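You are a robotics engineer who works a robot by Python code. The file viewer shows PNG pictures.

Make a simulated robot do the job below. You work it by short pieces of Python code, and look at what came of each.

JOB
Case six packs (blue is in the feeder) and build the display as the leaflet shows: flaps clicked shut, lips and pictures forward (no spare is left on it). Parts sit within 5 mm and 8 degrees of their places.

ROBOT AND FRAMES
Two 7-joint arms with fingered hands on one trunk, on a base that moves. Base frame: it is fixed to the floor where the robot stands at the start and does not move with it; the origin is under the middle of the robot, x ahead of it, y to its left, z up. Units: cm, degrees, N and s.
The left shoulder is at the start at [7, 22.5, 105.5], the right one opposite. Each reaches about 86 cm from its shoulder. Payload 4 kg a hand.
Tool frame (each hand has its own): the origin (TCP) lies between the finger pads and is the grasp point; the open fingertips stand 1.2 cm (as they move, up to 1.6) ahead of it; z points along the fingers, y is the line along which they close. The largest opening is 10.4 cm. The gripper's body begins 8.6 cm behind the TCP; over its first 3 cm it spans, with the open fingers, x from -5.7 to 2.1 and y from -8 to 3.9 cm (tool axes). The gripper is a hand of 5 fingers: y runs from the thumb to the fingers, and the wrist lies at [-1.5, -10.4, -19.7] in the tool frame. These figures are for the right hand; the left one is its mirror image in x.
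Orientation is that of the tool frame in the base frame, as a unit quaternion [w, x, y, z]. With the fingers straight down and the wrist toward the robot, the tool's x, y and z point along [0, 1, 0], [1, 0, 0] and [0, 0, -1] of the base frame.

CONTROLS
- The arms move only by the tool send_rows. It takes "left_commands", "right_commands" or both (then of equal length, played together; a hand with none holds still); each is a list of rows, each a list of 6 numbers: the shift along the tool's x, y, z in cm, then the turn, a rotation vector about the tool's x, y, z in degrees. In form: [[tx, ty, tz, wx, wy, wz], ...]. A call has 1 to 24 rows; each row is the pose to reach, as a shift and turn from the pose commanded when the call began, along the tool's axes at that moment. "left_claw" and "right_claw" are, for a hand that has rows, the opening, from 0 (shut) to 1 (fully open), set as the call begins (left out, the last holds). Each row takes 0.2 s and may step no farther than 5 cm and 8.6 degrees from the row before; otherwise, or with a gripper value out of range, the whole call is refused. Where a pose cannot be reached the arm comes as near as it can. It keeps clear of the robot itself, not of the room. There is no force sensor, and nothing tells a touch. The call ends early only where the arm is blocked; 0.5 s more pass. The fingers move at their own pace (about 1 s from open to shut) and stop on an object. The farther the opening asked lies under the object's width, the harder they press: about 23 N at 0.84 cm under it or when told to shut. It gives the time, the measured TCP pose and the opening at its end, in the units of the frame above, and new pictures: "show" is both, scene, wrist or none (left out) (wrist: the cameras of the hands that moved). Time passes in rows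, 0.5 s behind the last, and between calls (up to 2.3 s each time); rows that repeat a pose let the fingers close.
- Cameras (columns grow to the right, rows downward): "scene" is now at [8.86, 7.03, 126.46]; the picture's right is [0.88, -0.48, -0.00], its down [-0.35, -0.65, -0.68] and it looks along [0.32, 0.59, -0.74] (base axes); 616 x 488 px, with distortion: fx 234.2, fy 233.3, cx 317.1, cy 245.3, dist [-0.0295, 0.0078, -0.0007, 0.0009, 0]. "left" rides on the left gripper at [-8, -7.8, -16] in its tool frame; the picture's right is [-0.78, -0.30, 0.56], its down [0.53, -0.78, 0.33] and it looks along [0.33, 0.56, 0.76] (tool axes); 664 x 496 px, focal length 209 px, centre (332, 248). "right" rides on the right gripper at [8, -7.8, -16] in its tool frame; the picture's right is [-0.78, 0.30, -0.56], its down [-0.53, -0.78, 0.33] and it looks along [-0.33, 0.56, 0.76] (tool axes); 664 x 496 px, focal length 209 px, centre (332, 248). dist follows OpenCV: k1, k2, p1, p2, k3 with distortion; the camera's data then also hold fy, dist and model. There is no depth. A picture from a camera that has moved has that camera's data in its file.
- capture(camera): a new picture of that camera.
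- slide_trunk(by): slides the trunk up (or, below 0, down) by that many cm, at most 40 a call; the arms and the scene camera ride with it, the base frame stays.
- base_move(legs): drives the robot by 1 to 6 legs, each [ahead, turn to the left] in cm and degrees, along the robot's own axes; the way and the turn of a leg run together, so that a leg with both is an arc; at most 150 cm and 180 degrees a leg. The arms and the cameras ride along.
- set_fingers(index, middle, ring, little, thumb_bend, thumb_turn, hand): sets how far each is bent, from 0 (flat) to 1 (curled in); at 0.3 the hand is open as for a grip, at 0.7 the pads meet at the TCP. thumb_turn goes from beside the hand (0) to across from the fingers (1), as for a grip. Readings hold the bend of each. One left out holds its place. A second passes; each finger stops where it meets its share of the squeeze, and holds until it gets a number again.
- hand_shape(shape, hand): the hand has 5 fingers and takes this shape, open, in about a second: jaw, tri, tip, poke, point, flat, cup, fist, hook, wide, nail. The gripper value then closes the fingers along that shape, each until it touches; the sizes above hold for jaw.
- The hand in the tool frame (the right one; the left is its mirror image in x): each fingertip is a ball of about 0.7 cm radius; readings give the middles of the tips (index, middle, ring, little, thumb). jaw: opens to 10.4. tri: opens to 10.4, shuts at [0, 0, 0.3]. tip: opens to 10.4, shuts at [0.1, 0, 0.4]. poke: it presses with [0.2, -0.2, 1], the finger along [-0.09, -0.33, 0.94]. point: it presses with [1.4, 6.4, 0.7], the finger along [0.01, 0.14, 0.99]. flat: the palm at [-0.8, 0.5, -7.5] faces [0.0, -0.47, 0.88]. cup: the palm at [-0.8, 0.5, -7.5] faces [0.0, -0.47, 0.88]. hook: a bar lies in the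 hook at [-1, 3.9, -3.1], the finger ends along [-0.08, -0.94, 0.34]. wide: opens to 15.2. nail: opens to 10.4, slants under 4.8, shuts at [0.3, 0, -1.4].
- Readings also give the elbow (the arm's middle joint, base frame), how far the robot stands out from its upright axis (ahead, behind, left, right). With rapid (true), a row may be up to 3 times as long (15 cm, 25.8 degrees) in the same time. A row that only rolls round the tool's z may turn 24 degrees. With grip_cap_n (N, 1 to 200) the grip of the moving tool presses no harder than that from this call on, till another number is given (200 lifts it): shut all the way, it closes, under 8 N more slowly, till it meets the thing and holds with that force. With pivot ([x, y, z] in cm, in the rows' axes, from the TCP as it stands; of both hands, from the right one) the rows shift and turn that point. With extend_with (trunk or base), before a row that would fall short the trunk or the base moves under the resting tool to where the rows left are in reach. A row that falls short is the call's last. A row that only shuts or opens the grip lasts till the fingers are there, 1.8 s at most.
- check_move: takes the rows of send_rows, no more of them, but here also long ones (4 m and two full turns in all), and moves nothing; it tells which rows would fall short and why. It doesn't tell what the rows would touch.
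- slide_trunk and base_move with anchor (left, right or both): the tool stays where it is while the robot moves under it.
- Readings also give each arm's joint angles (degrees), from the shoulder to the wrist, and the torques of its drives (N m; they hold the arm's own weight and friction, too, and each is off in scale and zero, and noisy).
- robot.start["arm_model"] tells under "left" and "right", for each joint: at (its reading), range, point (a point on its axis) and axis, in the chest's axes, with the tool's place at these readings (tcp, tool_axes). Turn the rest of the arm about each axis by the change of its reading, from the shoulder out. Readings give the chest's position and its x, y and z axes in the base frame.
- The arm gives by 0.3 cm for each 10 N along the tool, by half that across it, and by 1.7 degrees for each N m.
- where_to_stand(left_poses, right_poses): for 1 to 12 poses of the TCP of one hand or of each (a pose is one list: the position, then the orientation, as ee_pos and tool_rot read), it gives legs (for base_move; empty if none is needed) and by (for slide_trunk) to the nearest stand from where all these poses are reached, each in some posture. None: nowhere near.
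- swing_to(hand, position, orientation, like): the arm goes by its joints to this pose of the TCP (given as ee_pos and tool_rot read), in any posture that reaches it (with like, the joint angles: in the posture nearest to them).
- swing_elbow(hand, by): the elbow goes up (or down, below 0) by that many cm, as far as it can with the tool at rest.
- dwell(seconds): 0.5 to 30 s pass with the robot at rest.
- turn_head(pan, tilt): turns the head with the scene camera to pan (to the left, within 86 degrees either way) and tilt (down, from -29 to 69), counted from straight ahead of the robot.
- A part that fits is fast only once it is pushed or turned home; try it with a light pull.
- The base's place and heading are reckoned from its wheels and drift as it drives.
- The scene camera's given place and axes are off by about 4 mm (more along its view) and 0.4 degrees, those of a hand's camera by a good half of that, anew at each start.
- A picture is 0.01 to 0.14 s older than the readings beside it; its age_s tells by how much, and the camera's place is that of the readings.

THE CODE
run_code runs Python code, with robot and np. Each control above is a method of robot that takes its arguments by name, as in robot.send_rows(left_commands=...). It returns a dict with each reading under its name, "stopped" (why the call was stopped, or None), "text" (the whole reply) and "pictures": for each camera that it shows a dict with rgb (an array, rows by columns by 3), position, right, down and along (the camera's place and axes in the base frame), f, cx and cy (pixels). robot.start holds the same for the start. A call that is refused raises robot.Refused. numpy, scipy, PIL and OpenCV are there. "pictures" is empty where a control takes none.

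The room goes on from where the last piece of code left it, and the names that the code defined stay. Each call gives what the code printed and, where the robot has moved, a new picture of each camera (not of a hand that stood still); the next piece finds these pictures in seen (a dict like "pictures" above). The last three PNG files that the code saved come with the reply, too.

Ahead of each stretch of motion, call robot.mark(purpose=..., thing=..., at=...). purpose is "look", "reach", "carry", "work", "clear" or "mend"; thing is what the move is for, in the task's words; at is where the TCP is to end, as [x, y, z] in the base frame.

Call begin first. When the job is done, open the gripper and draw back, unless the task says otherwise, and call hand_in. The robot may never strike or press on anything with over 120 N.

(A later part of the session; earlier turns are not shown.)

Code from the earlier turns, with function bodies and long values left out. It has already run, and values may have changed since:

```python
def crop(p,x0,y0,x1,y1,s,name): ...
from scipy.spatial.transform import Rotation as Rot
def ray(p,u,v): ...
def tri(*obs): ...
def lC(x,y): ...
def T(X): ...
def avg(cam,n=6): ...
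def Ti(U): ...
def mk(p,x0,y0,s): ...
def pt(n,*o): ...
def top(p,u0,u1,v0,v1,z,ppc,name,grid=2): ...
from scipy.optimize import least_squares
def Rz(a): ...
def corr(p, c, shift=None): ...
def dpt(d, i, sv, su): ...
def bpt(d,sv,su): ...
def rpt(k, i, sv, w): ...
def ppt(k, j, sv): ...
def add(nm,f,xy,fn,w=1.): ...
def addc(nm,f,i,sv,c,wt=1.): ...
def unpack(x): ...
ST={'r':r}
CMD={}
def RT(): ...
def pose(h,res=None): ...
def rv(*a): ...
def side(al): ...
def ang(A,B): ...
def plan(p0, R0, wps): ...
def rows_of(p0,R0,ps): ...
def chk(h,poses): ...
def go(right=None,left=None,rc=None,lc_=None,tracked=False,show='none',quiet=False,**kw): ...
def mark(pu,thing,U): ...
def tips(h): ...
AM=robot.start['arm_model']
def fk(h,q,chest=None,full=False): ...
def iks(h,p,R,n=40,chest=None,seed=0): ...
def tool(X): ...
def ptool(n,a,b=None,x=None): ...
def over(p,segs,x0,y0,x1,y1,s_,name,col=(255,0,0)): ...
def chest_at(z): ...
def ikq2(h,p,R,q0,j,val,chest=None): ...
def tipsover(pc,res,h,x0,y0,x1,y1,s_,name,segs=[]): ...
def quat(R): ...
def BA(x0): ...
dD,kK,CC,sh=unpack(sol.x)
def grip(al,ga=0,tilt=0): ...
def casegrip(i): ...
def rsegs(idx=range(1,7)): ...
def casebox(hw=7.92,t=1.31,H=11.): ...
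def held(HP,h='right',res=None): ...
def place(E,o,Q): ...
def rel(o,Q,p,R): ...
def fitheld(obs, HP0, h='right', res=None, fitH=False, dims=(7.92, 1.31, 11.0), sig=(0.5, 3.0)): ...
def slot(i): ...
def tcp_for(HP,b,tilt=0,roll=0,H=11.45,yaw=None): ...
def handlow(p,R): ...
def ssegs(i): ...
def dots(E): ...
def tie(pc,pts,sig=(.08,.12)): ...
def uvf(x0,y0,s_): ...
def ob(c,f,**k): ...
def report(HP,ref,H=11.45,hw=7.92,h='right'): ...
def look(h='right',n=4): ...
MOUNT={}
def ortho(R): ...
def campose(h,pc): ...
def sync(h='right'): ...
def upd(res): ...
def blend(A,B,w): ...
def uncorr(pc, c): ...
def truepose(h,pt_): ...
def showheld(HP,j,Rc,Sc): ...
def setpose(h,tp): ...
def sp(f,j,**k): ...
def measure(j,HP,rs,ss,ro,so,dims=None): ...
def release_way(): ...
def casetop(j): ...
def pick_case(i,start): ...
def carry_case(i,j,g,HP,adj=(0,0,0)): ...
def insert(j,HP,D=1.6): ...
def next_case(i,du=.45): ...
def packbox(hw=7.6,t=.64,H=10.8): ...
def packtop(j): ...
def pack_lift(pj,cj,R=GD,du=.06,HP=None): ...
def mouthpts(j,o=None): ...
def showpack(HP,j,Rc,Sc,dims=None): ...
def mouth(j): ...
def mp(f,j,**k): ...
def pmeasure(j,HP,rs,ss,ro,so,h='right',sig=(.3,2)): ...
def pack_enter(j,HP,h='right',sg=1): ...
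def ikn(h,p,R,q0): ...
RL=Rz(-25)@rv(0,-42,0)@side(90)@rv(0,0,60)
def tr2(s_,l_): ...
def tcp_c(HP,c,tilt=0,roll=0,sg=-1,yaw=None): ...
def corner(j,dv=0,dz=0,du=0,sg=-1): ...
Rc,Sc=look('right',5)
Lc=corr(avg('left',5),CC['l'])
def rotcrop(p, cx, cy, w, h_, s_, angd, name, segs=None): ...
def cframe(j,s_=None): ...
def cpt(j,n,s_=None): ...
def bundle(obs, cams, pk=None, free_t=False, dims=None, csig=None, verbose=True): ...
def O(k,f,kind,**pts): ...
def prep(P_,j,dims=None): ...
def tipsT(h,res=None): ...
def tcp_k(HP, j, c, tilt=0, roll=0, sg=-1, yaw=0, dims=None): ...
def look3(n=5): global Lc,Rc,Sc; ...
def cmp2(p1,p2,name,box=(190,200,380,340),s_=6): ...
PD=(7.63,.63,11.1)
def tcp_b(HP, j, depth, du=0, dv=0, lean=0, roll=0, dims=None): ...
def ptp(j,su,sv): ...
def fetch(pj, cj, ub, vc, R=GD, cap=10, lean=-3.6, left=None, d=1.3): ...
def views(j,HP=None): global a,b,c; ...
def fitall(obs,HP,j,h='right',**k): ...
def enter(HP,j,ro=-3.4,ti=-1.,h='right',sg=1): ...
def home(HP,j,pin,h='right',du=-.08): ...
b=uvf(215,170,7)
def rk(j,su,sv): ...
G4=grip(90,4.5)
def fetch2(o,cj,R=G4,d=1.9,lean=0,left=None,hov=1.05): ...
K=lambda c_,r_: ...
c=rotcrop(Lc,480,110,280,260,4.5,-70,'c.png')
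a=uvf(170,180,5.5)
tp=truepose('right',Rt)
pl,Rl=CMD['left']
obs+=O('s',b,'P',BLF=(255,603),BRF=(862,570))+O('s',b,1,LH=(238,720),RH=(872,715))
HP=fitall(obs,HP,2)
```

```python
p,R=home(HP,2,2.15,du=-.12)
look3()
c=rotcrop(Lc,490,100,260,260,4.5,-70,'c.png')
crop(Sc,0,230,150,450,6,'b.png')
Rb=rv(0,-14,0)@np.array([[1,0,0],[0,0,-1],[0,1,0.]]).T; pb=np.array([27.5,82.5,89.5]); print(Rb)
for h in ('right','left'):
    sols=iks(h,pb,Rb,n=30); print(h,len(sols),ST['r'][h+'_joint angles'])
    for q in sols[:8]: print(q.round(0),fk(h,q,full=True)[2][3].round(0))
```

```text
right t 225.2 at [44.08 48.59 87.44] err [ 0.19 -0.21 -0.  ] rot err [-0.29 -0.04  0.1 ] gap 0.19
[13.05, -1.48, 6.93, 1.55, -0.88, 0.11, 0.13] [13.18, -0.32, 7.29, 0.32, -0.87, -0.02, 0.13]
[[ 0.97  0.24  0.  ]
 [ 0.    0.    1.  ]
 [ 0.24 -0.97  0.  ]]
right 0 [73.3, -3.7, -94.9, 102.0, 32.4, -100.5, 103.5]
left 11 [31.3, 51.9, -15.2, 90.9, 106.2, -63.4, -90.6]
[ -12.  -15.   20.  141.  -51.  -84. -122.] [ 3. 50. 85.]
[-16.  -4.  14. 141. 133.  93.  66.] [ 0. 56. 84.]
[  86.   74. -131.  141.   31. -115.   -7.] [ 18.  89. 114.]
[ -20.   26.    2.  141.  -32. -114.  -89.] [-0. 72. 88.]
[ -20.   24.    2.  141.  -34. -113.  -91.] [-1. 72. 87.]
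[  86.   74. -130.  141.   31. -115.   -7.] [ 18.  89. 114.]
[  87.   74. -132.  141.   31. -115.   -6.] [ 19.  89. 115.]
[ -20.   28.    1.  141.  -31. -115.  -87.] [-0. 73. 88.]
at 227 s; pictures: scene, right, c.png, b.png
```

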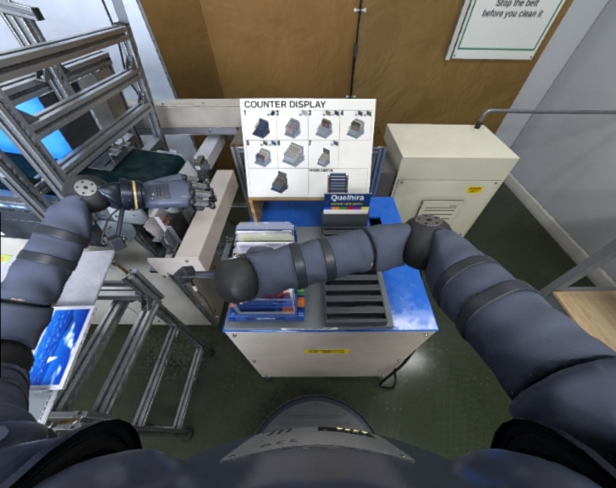

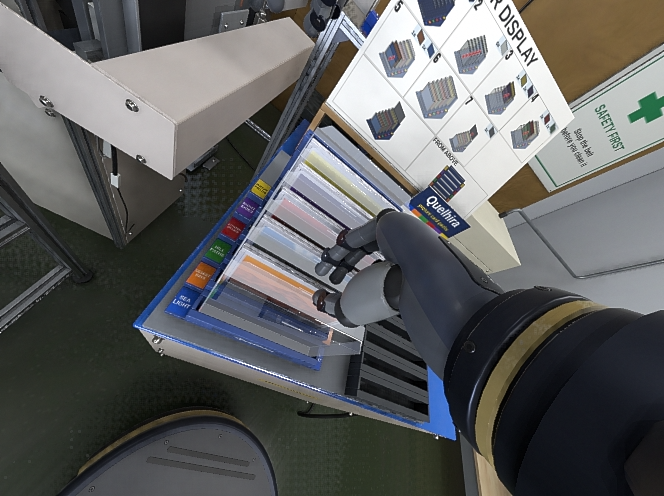

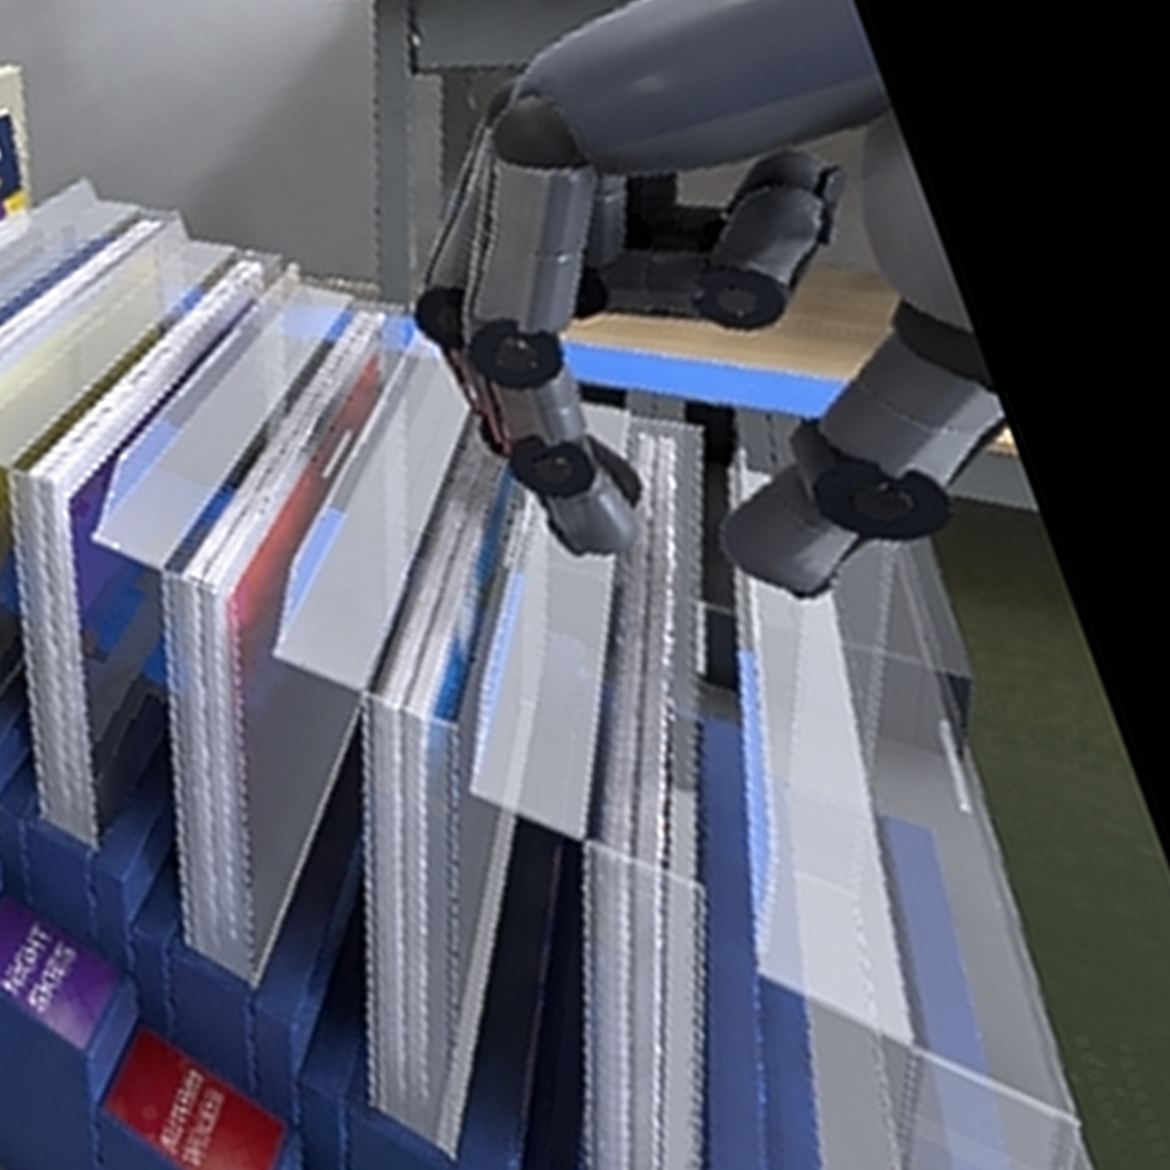

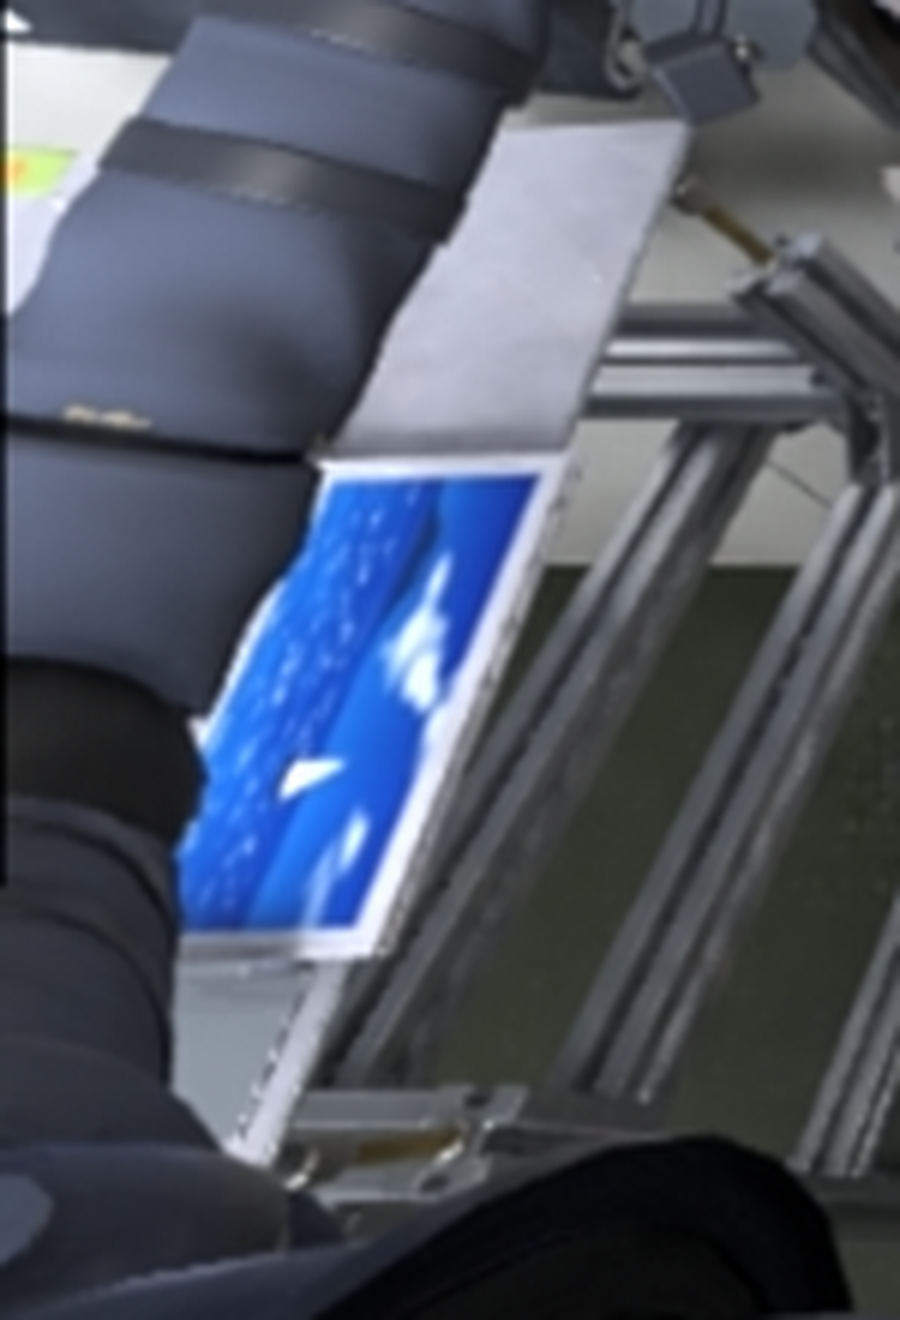

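```python
def chestat(dz=0,du=0):
    c_=dict(ST['r']); c_['chest position']=Ti(T(c_['chest position'])+[du,0,dz]); return c_
def track(h,poses,q0,chest=None,wn=.0):
    rg=np.array(AM[h]['range']); q=np.array(q0,float); out=[]
    for p_,R_ in poses:
        qp=q.copy()
        def f(x):
            a_,B=fk(h,x,chest); m=np.minimum(x-rg[:,0],rg[:,1]-x)
            return np.r_[(a_-p_)*3,np.degrees(Rot.from_matrix(B@R_.T).as_rotvec())*1.5,(x-qp)*.02,np.maximum(0,25-m)*.02]
        s_=least_squares(f,np.clip(q,rg[:,0]+.5,rg[:,1]-.5),bounds=(rg[:,0],rg[:,1]),max_nfev=40); q=s_.x
        out.append((q.copy(),np.linalg.norm(s_.fun[:6])/3,fk(h,q,chest,full=True)[2]))
    return out
def Rblue(pitch,phi,inc=14): return rv(0,-inc,0)@rv(-pitch,0,0)@Rz(-phi)@np.array([[1,0,0],[0,0,-1],[0,1,0.]]).T
print(Rblue(20,0)[:,2],Rblue(0,30)[:,2])
pl,Rl=CMD['left']; q0=np.array(ST['r']['left_joint angles'])
for dz in (0,10,20):
  for phi in (0,25):
    ch=chestat(dz); Rg_=Rblue(8,phi); Rf=rv(phi,0,0)@G4
    ps=plan(pl+[0,0,dz],Rl,[((40,68,104),G4,5,12),((29,76,93),Rg_,5,10),((27.5,82.5,89.5),Rg_,4),((27,84.5,95),Rblue(35,phi),4,12),((41,49,96),Rf,5,10)])
    o_=track('left',ps,q0,ch); i=len(plan(pl+[0,0,dz],Rl,[((40,68,104),G4,5,12),((29,76,93),Rg_,5,10),((27.5,82.5,89.5),Rg_,4)]))-1
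    print(dz,phi,'maxerr',round(max(x[1] for x in o_),2),'grasp',o_[i][0].round(0),o_[i][2][3].round(0),'end',o_[-1][0].round(0),o_[-1][2][3].round(0))
```

```text
[ 0.08  0.94 -0.33] [0.49 0.87 0.12]
0 0 maxerr 1.94 grasp [-53. 126.   3. 144.  42. -89.  11.] [ 25.  84. 126.] end [-54. 142.  49. 144.  51. -70. 115.] [ 30.  77. 131.]
0 25 maxerr 7.63 grasp [-66. 112.  -2. 144.   2. -98.  -4.] [ 20.  88. 120.] end [-66. 147.  64. 141.  58. -96.  99.] [ 34.  74. 127.]
10 0 maxerr 0.27 grasp [  57.   73. -112.  130.   21. -101.   -7.] [ 17.  89. 120.] end [ 61.  50. -89. 141.  20. -91.  90.] [ 28.  82. 115.]
10 25 maxerr 3.87 grasp [ -3.  78. -65. 134. -17. -95. -26.] [  8.  90. 118.] end [  13.   13.  -46.  133.  -29. -114.   22.] [17. 64. 95.]
20 0 maxerr 0.01 grasp [ -0.  59. -55. 113.  -0. -96. -24.] [  9.  85. 118.] end [  3.  33. -42. 129.  -6. -81.  53.] [ 11.  75. 108.]
20 25 maxerr 0.01 grasp [-16.  61. -51. 114. -27. -84. -30.] [  4.  86. 120.] end [  2.  15. -45. 122. -33. -95.  30.] [ 10.  65. 104.]
at 227 s; pictures: none, as the robot has not moved
```

```python
Mv=np.diag([1,-1,1.]); Mx=np.diag([-1,1,1.])
RR=Mv@RL@Mx; CwR=np.array([42.,24.5,98.]); pR=CwR-RR@MOUNT['right'][0]; print('right look',pR,np.linalg.det(RR))
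def Rflap(beta,yaw=0): return Rz(yaw)@rv(beta,0,0)@np.array([[-1,0,0],[0,0,-1],[0,-1,0.]]).T
print(Rflap(12))
TIPL=np.array([-1.4,6.3,0.])
qr=np.array(ST['r']['right_joint angles']); pr,Rr=CMD['right']
for dz in (13,16,19):
    ch=chestat(dz); Rg_=Rblue(8,0)
    W=[((40,68,104),G4,5,12),((29,76,93),Rg_,5,10),((27.5,82.5,89.5),Rg_,4),((27,84.5,95),Rblue(35,0),4,12),((41,49,96),G4,5,10),((41,49,86),G4,5),(np.array([42.6,58,84])-Rflap(12)@TIPL,Rflap(12),4,10),(np.array([59,56,90])-Rflap(12)@TIPL,Rflap(12),4)]
    o_=track('left',plan(pl+[0,0,dz],Rl,W),q0,ch); print('dz',dz,'maxerr',round(max(x[1] for x in o_),2))
    for k in (2,3,5,6,7,8):
        i=len(plan(pl+[0,0,dz],Rl,W[:k]))-1; print('  ',k,o_[i][0].round(0),round(o_[i][1],2),o_[i][2][3].round(0))
    o_=track('right',plan(pr+[0,0,dz],Rr,[(pR,RR,4,10),(pR+[12,0,4],RR,4),((76.5,24,87),G4,4,10)]),qr,ch); i=len(plan(pr+[0,0,dz],Rr,[(pR,RR,4,10)]))-1
    print('  right',round(max(x[1] for x in o_),2),o_[i][0].round(0),o_[i][2][3].round(0),o_[-1][0].round(0),round(o_[-1][1],2))
```

```text
right look [57.83 34.92 93.36] 1.0000000000000002
[[-1.    0.    0.  ]
 [ 0.    0.21 -0.98]
 [ 0.   -0.98 -0.21]]
dz 13 maxerr 0.03
   2 [  40.   62.  -90.  131.   21. -115.  -10.] 0.03 [ 19.  86. 116.]
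   3 [  38.   71.  -95.  125.   16. -100.  -10.] 0.0 [ 16.  88. 119.]
   5 [ 43.  48. -76. 138.  12. -91.  81.] 0.0 [ 24.  81. 113.]
   6 [ 34.  47. -82. 125.  -1. -78.  86.] 0.0 [ 22.  80. 110.]
   7 [ 22.  67. -51. 102. 105. -54. 100.] 0.0 [ 15.  88. 116.]
   8 [ 47.  46. -53.  73. 102. -74. 102.] 0.0 [ 26.  80. 114.]
  right 0.02 [  69.   35. -104.   92.  -40.   -3.   72.] [ 33.  -5. 119.] [  76.    3. -122.   30.   75.  -28.   53.] 0.02
dz 16 maxerr 0.01
   2 [  13.   57.  -63.  126.    6. -115.  -23.] 0.0 [ 13.  85. 114.]
   3 [   9.   66.  -64.  120.    6. -100.  -19.] 0.0 [ 11.  87. 118.]
   5 [ 16.  40. -51. 134.   1. -88.  62.] 0.0 [ 16.  78. 107.]
   6 [  9.  39. -56. 120.  -9. -72.  67.] 0.0 [ 13.  77. 106.]
   7 [ -2.  40.  -9.  97.  80. -81.  98.] 0.0 [  9.  79. 107.]
   8 [ 33.  30. -19.  69.  76. -90.  98.] 0.0 [ 25.  74. 109.]
  right 0.09 [ 61.  34. -97.  88. -48.  -0.  74.] [ 32.  -4. 118.] [  69.   -2. -117.   16.   80.  -25.   40.] 0.09
dz 19 maxerr 0.01
   2 [   7.   53.  -57.  120.    0. -111.  -27.] 0.0 [ 12.  83. 115.]
   3 [  2.  61. -57. 114.   2. -97. -22.] 0.0 [ 10.  86. 118.]
   5 [  6.  35. -44. 130.  -5. -83.  55.] 0.0 [ 12.  76. 108.]
   6 [  1.  33. -48. 115. -13. -66.  61.] 0.0 [ 10.  75. 107.]
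   7 [ -2.  29.  -1.  92.  70. -88.  91.] 0.0 [  9.  74. 107.]
   8 [ 31.  24. -12.  65.  68. -92.  92.] 0.0 [ 25.  71. 110.]
  right 1.14 [ 53.  32. -89.  83. -53.   4.  72.] [ 30.  -3. 118.] [  64.   -6. -115.    8.   84.  -22.   34.] 1.14
at 227 s; pictures: none, as the robot has not moved
```

```python
ch=chestat(15); out=[]
Pw=[np.array([41.,41.3,84.1]),np.array([41.,57,84.1]),np.array([48.,41.3,86.5]),np.array([41.,41.3,92])]
CwR=np.array([42.,25,99.])
for yaw in range(-75,6,10):
  for pit in range(10,61,10):
    for ro in range(-90,31,15):
        R=Mv@(Rz(yaw)@rv(0,-pit,0)@side(90)@rv(0,0,-ro))@Mx
        p=CwR-R@MOUNT['right'][0]; Rc_=R@MOUNT['right'][1]; uv=[]
        for P in Pw:
            d_=Rc_.T@(P-CwR); uv.append((332+209*d_[0]/d_[2],248+209*d_[1]/d_[2]) if d_[2]>0 else (-999,-999))
        if not all((25<x<640 and 25<y<470 and (x<275 or y<185)) for x,y in uv): continue
        if p[1]>35.5: continue
        out.append((round(ang(Rr,R)),yaw,pit,ro,p,R,np.round(uv).tolist()))
for o_ in sorted(out,key=lambda x:x[0])[:14]:
    t_=track('right',plan(pr+[0,0,15],Rr,[(o_[4],o_[5],6,15)]),qr,ch)
    print(o_[:4],o_[4].round(0),o_[6],t_[-1][0].round(0),round(t_[-1][1],2))
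```

```text
(49, -75, 20, 30) [55. 30. 85.] [[101.0, 207.0], [88.0, 99.0], [215.0, 187.0], [69.0, 82.0]] [  63.   35. -107.   83.   -0.   -4.   82.] 0.01
(53, -75, 30, 30) [55. 32. 87.] [[96.0, 261.0], [89.0, 161.0], [211.0, 230.0], [73.0, 148.0]] [ 50.  35. -90.  81. -13.   3.  87.] 0.01
(54, -65, 20, 15) [55. 30. 86.] [[98.0, 196.0], [102.0, 90.0], [217.0, 188.0], [86.0, 72.0]] [  63.   35. -106.   83.   -3.   -3.   80.] 0.01
(57, -65, 30, 15) [56. 32. 88.] [[73.0, 245.0], [86.0, 144.0], [201.0, 228.0], [71.0, 128.0]] [ 50.  35. -88.  82. -18.   4.  84.] 0.01
(58, -75, 40, 30) [56. 34. 89.] [[87.0, 316.0], [87.0, 217.0], [207.0, 272.0], [72.0, 206.0]] [ 39.  33. -73.  78. -18.  12.  85.] 0.02
(58, -55, 20, 0) [56. 31. 87.] [[99.0, 180.0], [119.0, 78.0], [220.0, 185.0], [106.0, 60.0]] [  65.   34. -108.   83.   -5.   -2.   77.] 0.01
(61, -55, 30, 0) [57. 32. 89.] [[56.0, 219.0], [89.0, 119.0], [194.0, 220.0], [76.0, 102.0]] [ 52.  36. -88.  83. -22.   3.  81.] 0.01
(62, -75, 10, 15) [54. 30. 84.] [[169.0, 158.0], [185.0, 62.0], [267.0, 165.0], [175.0, 44.0]] [  77.   27. -128.   81.   18.    2.   67.] 0.01
(62, -65, 40, 15) [57. 34. 90.] [[39.0, 300.0], [65.0, 194.0], [185.0, 269.0], [50.0, 180.0]] [ 37.  32. -68.  80. -29.  12.  84.] 0.02
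(63, -75, 20, 15) [54. 33. 86.] [[152.0, 202.0], [171.0, 116.0], [252.0, 202.0], [162.0, 101.0]] [  67.   31. -112.   79.    2.    6.   74.] 0.01
(63, -45, 20, -15) [56. 31. 87.] [[106.0, 161.0], [140.0, 66.0], [226.0, 180.0], [129.0, 46.0]] [  68.   33. -110.   84.   -5.   -3.   73.] 0.01
(66, -75, 30, 15) [55. 35. 88.] [[132.0, 247.0], [156.0, 163.0], [238.0, 240.0], [147.0, 151.0]] [ 55.  33. -95.  78. -11.  12.  77.] 0.01
(66, -45, 30, -15) [58. 33. 90.] [[50.0, 186.0], [101.0, 92.0], [193.0, 206.0], [91.0, 73.0]] [ 56.  36. -92.  84. -24.   0.  78.] 0.01
(67, -65, 10, 0) [54. 31. 85.] [[181.0, 156.0], [207.0, 67.0], [276.0, 170.0], [199.0, 50.0]] [  79.   25. -129.   80.   16.    4.   65.] 0.01
at 227 s; pictures: none, as the robot has not moved
```

```python
R=Mv@(Rz(-65)@rv(0,-30,0)@side(90)@rv(0,0,-15))@Mx; RR=R; CwR=np.array([42.,25,99.]); pR=CwR-RR@MOUNT['right'][0]
RB=Rblue(20,0); pre=np.array([27.5,75.5,91.5])
mark("reach","blue pack in the feeder",(27.5,83,90))
z0=ST['r']['chest position'][2]
upd(robot.slide_trunk(by=15)); dz=ST['r']['chest position'][2]-z0; print(dz)
upd(robot.hand_shape(shape='tri',hand='left'))
for h in ('left','right'): print(h,pose(h)[0]-CMD[h][0],ST['r'][h+'_joint angles']); CMD[h]=pose(h)
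def slerp(A,B,t): return A@Rot.from_rotvec(Rot.from_matrix(A.T@B).as_rotvec()*t).as_matrix()
pl,Rl=CMD['left']; pr,Rr=CMD['right']; print(ang(Rl,RB),ang(Rl,G4),ang(G4,RB))
WL=[((42,67,103),slerp(Rl,RB,.55),4.5,8.4),(pre,RB,4,8.4)]
ps=plan(pl,Rl,WL); print(len(ps),chk('left',ps[:24])[:500])
for x,(p_,R_) in list(zip(track('left',ps,ST['r']['left_joint angles']),ps))[::3]: print(p_.round(0),x[0].round(0),round(x[1],2),x[2][3].round(0),x[2][5].round(0),(p_+R_@MOUNT['left'][0]).round(0))
WR=[((50,36,97),slerp(Rr,RR,.6),2.5,6),(pR,RR,2,6)]
print(chk('right',plan(pr,Rr,WR))[:400])
```

```text
15.059999999999988
left [-0.04  0.02 14.98] [31.1, 51.8, -15.1, 90.9, 106.1, -63.4, -90.6]
right [ 0.18 -0.34 14.92] [73.1, -3.6, -94.8, 102.1, 32.2, -100.6, 103.4]
91.23457017561984 90.65045424936864 104.70179335831966
12 every row is in reach
left fingertips at the last pose, as now bent (base frame): [[-5.6, 78.8, 85.7], [-4.0, 79.6, 86.0], [-3.0, 76.4, 94.5], [-1.9, 76.4, 95.0], [-8.9, 81.5, 96.7]]
[ 57.  64. 110.] [ 26.  58. -16. 100. 100. -60. -82.] 0.0 [ 18.  85. 116.] [ 47.  78. 125.] [ 41.  73. 117.]
[ 48.  66. 106.] [ 17.  71. -19. 124.  74. -61. -54.] 0.0 [ 13.  89. 121.] [ 38.  71. 125.] [ 32.  69. 117.]
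[ 40.  68. 101.] [ 12.  71. -28. 138.  47. -80. -35.] 0.0 [ 12.  89. 121.] [ 32.  65. 122.] [ 25.  65. 114.]
[32. 73. 95.] [  5.  67. -41. 139.  24. -95. -28.] 0.0 [ 11.  88. 118.] [ 28.  62. 114.] [ 20.  64. 107.]
every row is in reach
right fingertips at the last pose, as now bent (base frame): [[36.7, 54.5, 88.2], [38.5, 54.1, 88.0], [39.5, 49.0, 92.0], [40.5, 48.4, 92.4], [36.9, 52.0, 86.9]]
at 231 s; pictures: scene, right, left
```

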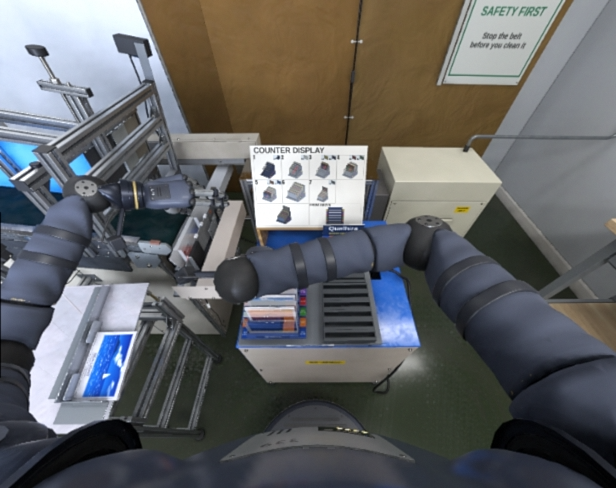

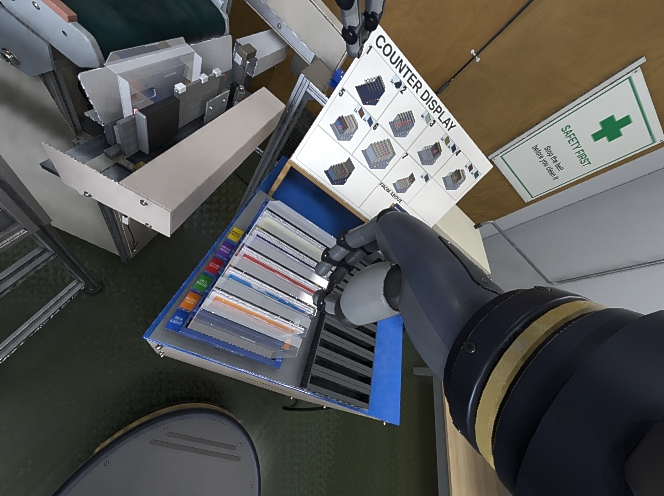

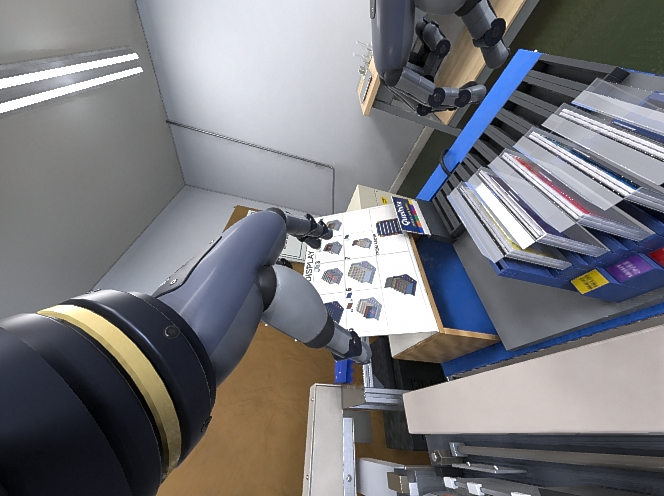

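```python
Sb=corr(avg('scene',6),CC['s'])
WL=[(pl+[-2,1,-.5],slerp(Rl,RB,.1),1.2,5),((42,68,103),slerp(Rl,RB,.55),4.,8.),(pre,RB,3.5,8.)]
WR=[((49,37,98),slerp(Rr,RR,.55),3,6),(pR,RR,1.6,5)]
res=go(left=WL,right=WR,lc_=.27,tracked=True); print(res['left_joint angles'],res['right_joint angles'],T(res['left_elbow']))
look3()
crop(Lc,0,0,664,496,2,'c.png'); crop(Sb,30,270,170,440,7,'b.png'); b=uvf(30,270,7)
```

```text
right t 240.8 at [56.02 32.4  87.92] err [-0.2  -0.02  0.04] rot err [-0.15  0.38 -0.28] gap 0.98
left t 240.8 at [27.53 75.55 91.31] err [ 0.03  0.05 -0.19] rot err [-0.09 -0.35 -0.33] gap 2.95
[2.4, 63.6, -51.7, 133.1, 10.2, -103.0, -23.8] [50.4, 36.0, -88.0, 82.6, -24.5, 2.7, 90.9] [  9.83  86.96 115.18]
at 241 s; pictures: scene, right, left, c.png, b.png
```

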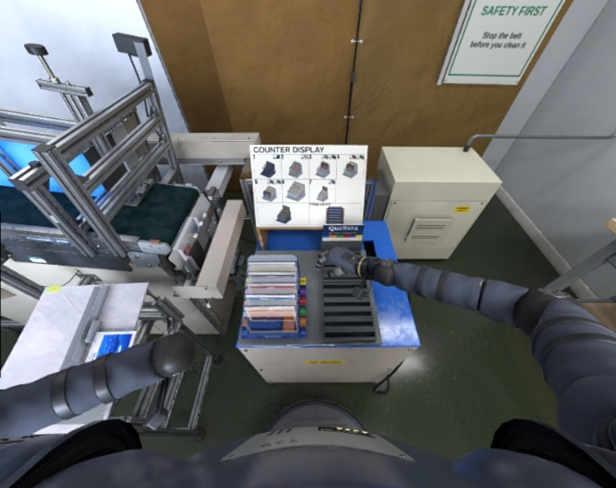

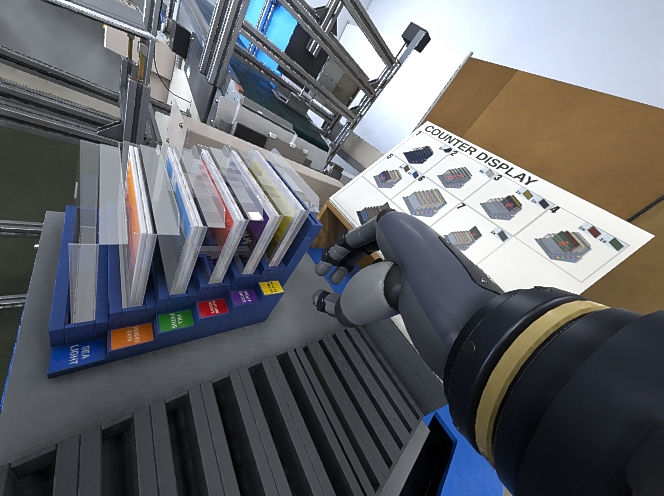

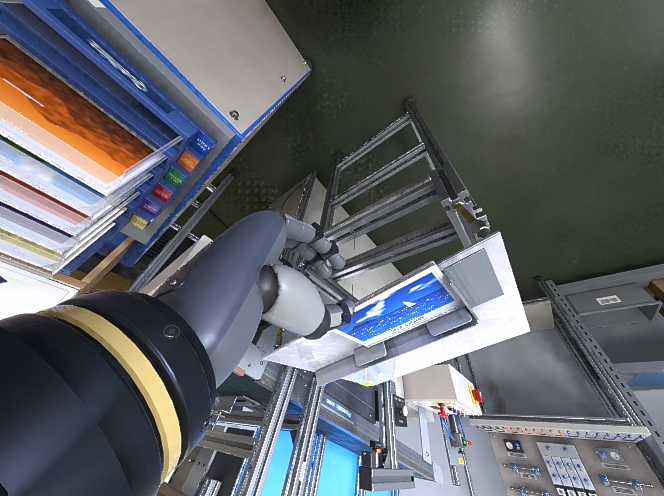

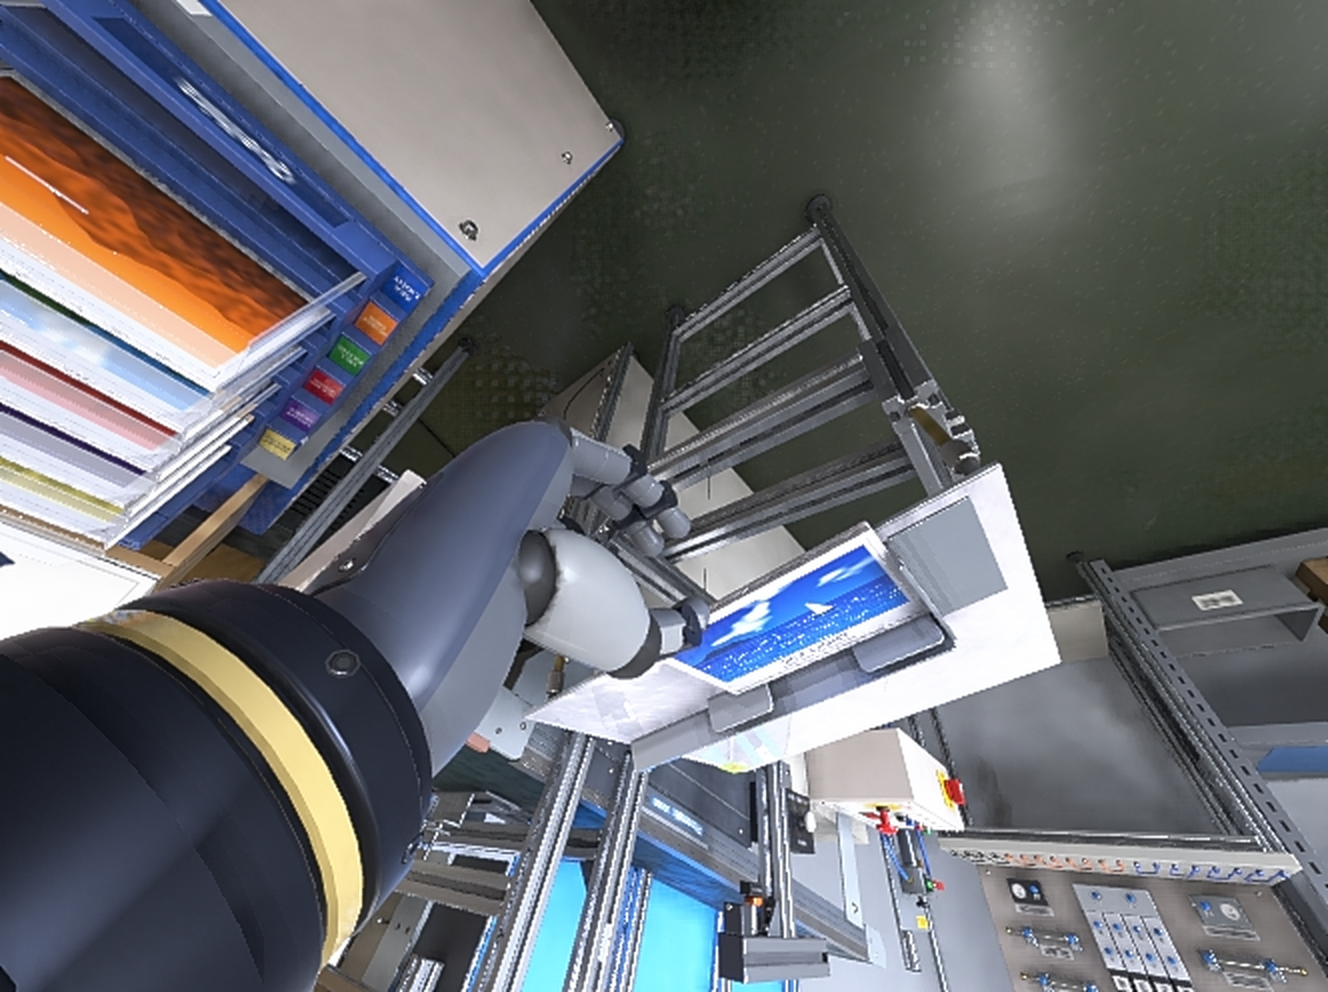

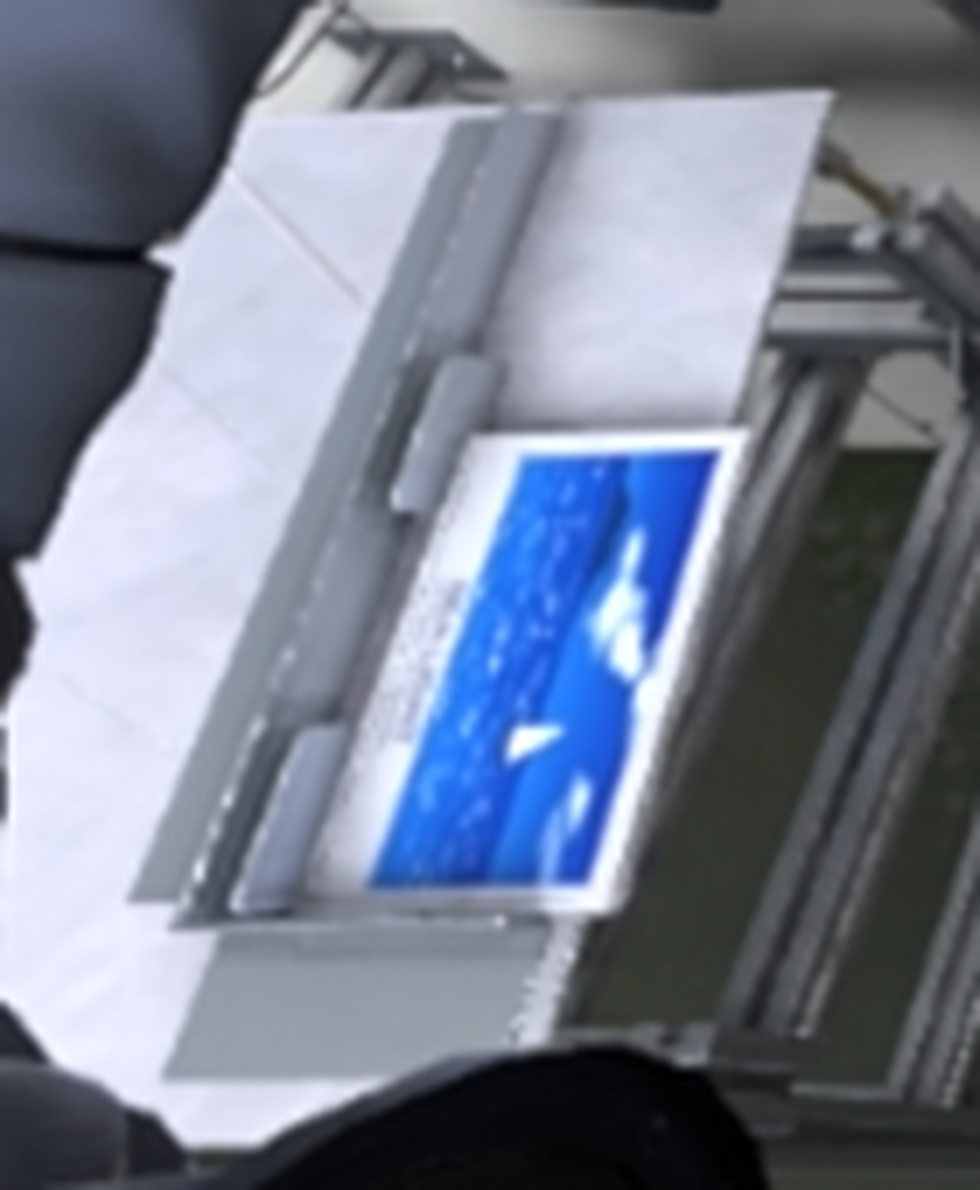

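```python
c=rotcrop(Lc,400,310,280,150,5,150,'c.png')
d=rotcrop(Lc,445,285,90,80,13,150,'a.png')
```

```text
at 241 s; pictures: c.png, a.png
```

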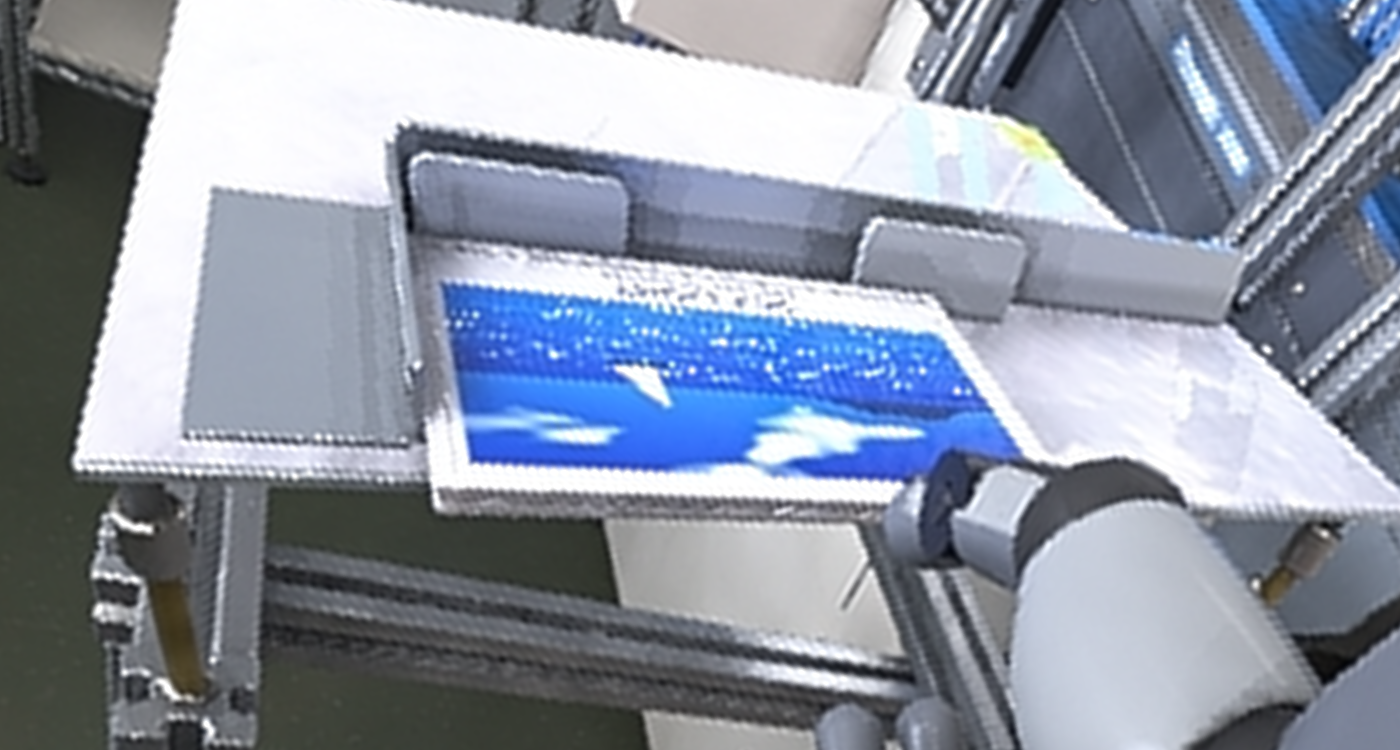

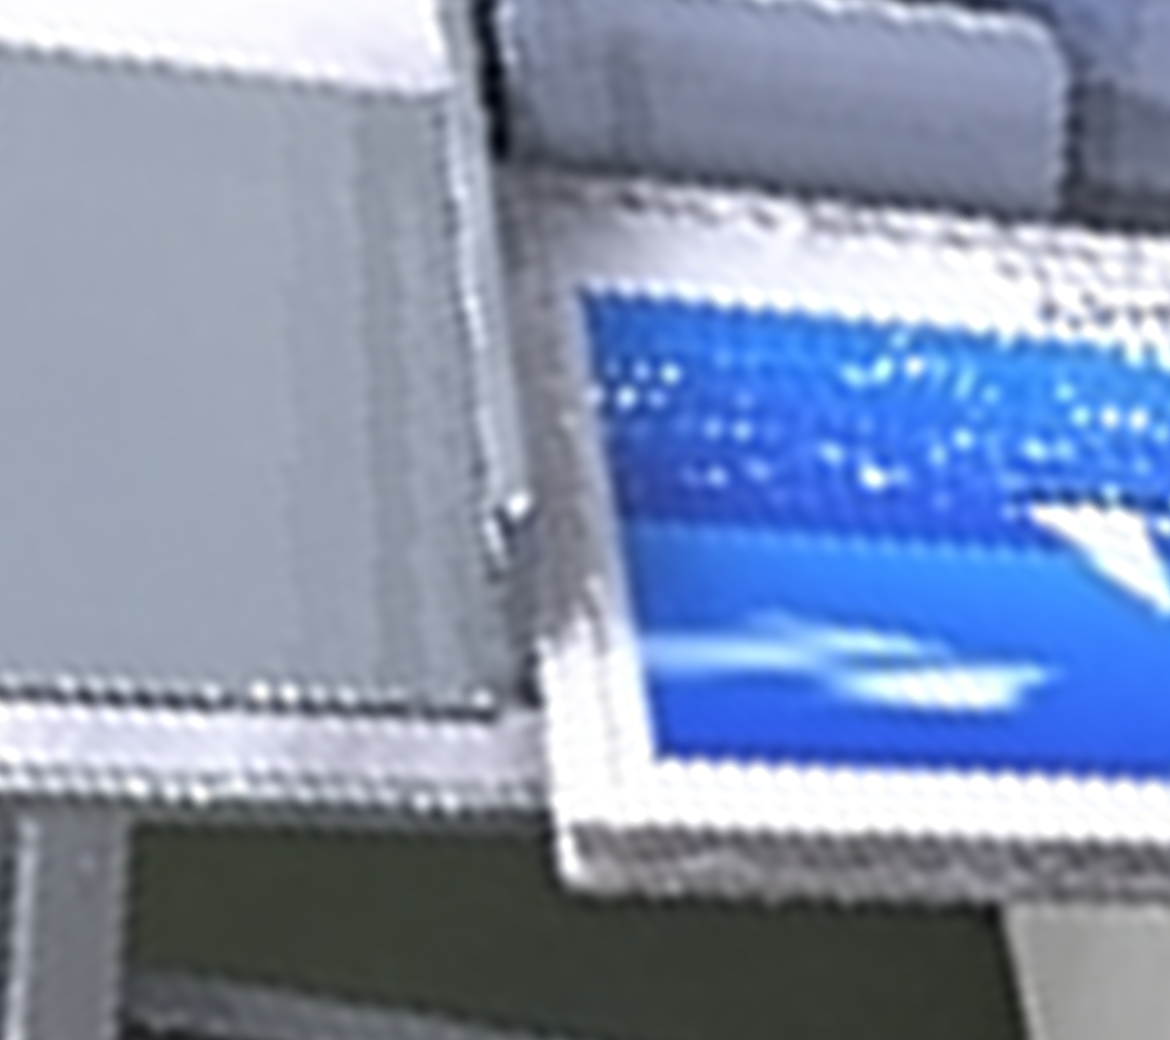

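```python
Q0=rv(0,-14,0)@np.array([[0,0,-1],[1,0,0],[0,-1,0.]]).T; print(np.linalg.det(Q0))
obs=O('l',c,'P',TRF=(432,487),TRH=(436,512),BLF=(938,295),BRF=(410,238))+O('s',b,'P',TLF=(742,430),BLF=(470,437),TRF=(595,912),TRH=(612,915),BRF=(305,905))
C_,S_,PB=bundle(obs,{'l':Lc,'s':Sb},(np.array([27.5,82,89.4]),Q0),csig={'l':(.02,.02),'s':(.3,.25)})
print(PB,np.degrees(Rot.from_matrix(PB[1]@Q0.T).as_rotvec()))
Lt,St=C_['l'],C_['s']
def inP(X): return PB[1].T@(T(X)-PB[0])
for n,l_,s_ in [('picTR',(468,462),(587,883)),('picBR',(440,282),(367,887)),('picBL',(940,335),(520,455)),('stop',(212,187),(163,1078)),('plateUR',(1405,512),(835,90)),('guide',(872,220),(395,505))]:
    X,e=tri((Lt,*c(*l_)),(St,*b(*s_))); print(n,T(X),inP(X),e)
def onP(cam,uv,h_):
    o,r_=ray(cam,*uv); o=T(o); r_=RT().T@r_; t=(h_-(o-PB[0])@PB[1][:,0])/(r_@PB[1][:,0]); return PB[1].T@(o+t*r_-PB[0])
for h_ in (.315,.5,.7): print(h_,'plate edge',onP(Lt,c(75,463),h_),onP(Lt,c(425,474),h_),onP(St,b(835,90),h_),onP(St,b(730,420),h_),onP(St,b(585,925),h_))
E=place(casebox(*PD),*PB); rotcrop(Lt,400,310,280,150,5,150,'c.png',E); over(St,E,30,270,170,440,7,'b.png')
```

```text
1.0
rms 1.39 bad [('s', 'P', 'BRF', [-4.9, 1.3])]
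{'l': [0.0, -0.0, 0.0, 0.0, -0.0, 0.0], 's': [0.28, -0.16, -0.08, 0.08, -0.12, -0.01]}
{} dims [ 7.63  0.63 11.1 ]
(array([27.54, 81.75, 89.42]), array([[ 0.24,  0.97, -0.02],
       [-0.08, -0.  , -1.  ],
       [-0.97,  0.24,  0.08]])) [-4.32 -0.04 -1.18]
picTR [20.83 82.5  88.06] [-0.37 -6.84 -0.71] [0.07, 0.07]
picBR [20.79 90.24 87.58] [-0.51 -7.01 -8.45] [0.05, 0.05]
picBL [34.32 90.51 90.59] [-0.18  6.85 -8.78] [0.04, 0.04]
stop [15.79 95.17 85.63] [ -0.22 -12.34 -13.42] [0.04, 0.04]
plateUR [48.55 83.74 93.15] [ 1.31 21.28 -2.13] [0.2, 0.2]
guide [32.   92.89 91.94] [ -2.23   4.92 -11.  ] [0.04, 0.04]
0.315 plate edge [  0.32 -13.98  -1.35] [ 0.32 -7.76 -1.34] [ 0.31 20.99 -1.01] [ 0.31  8.09 -1.18] [ 0.32 -8.07 -0.87]
0.5 plate edge [  0.5  -14.07  -1.64] [ 0.5  -7.76 -1.63] [ 0.5  21.05 -1.17] [ 0.5   8.11 -1.34] [ 0.5  -8.09 -1.03]
0.7 plate edge [  0.7  -14.16  -1.95] [ 0.7  -7.76 -1.94] [ 0.7  21.11 -1.35] [ 0.7   8.13 -1.52] [ 0.7  -8.13 -1.2 ]
at 241 s; pictures: c.png, b.png
```

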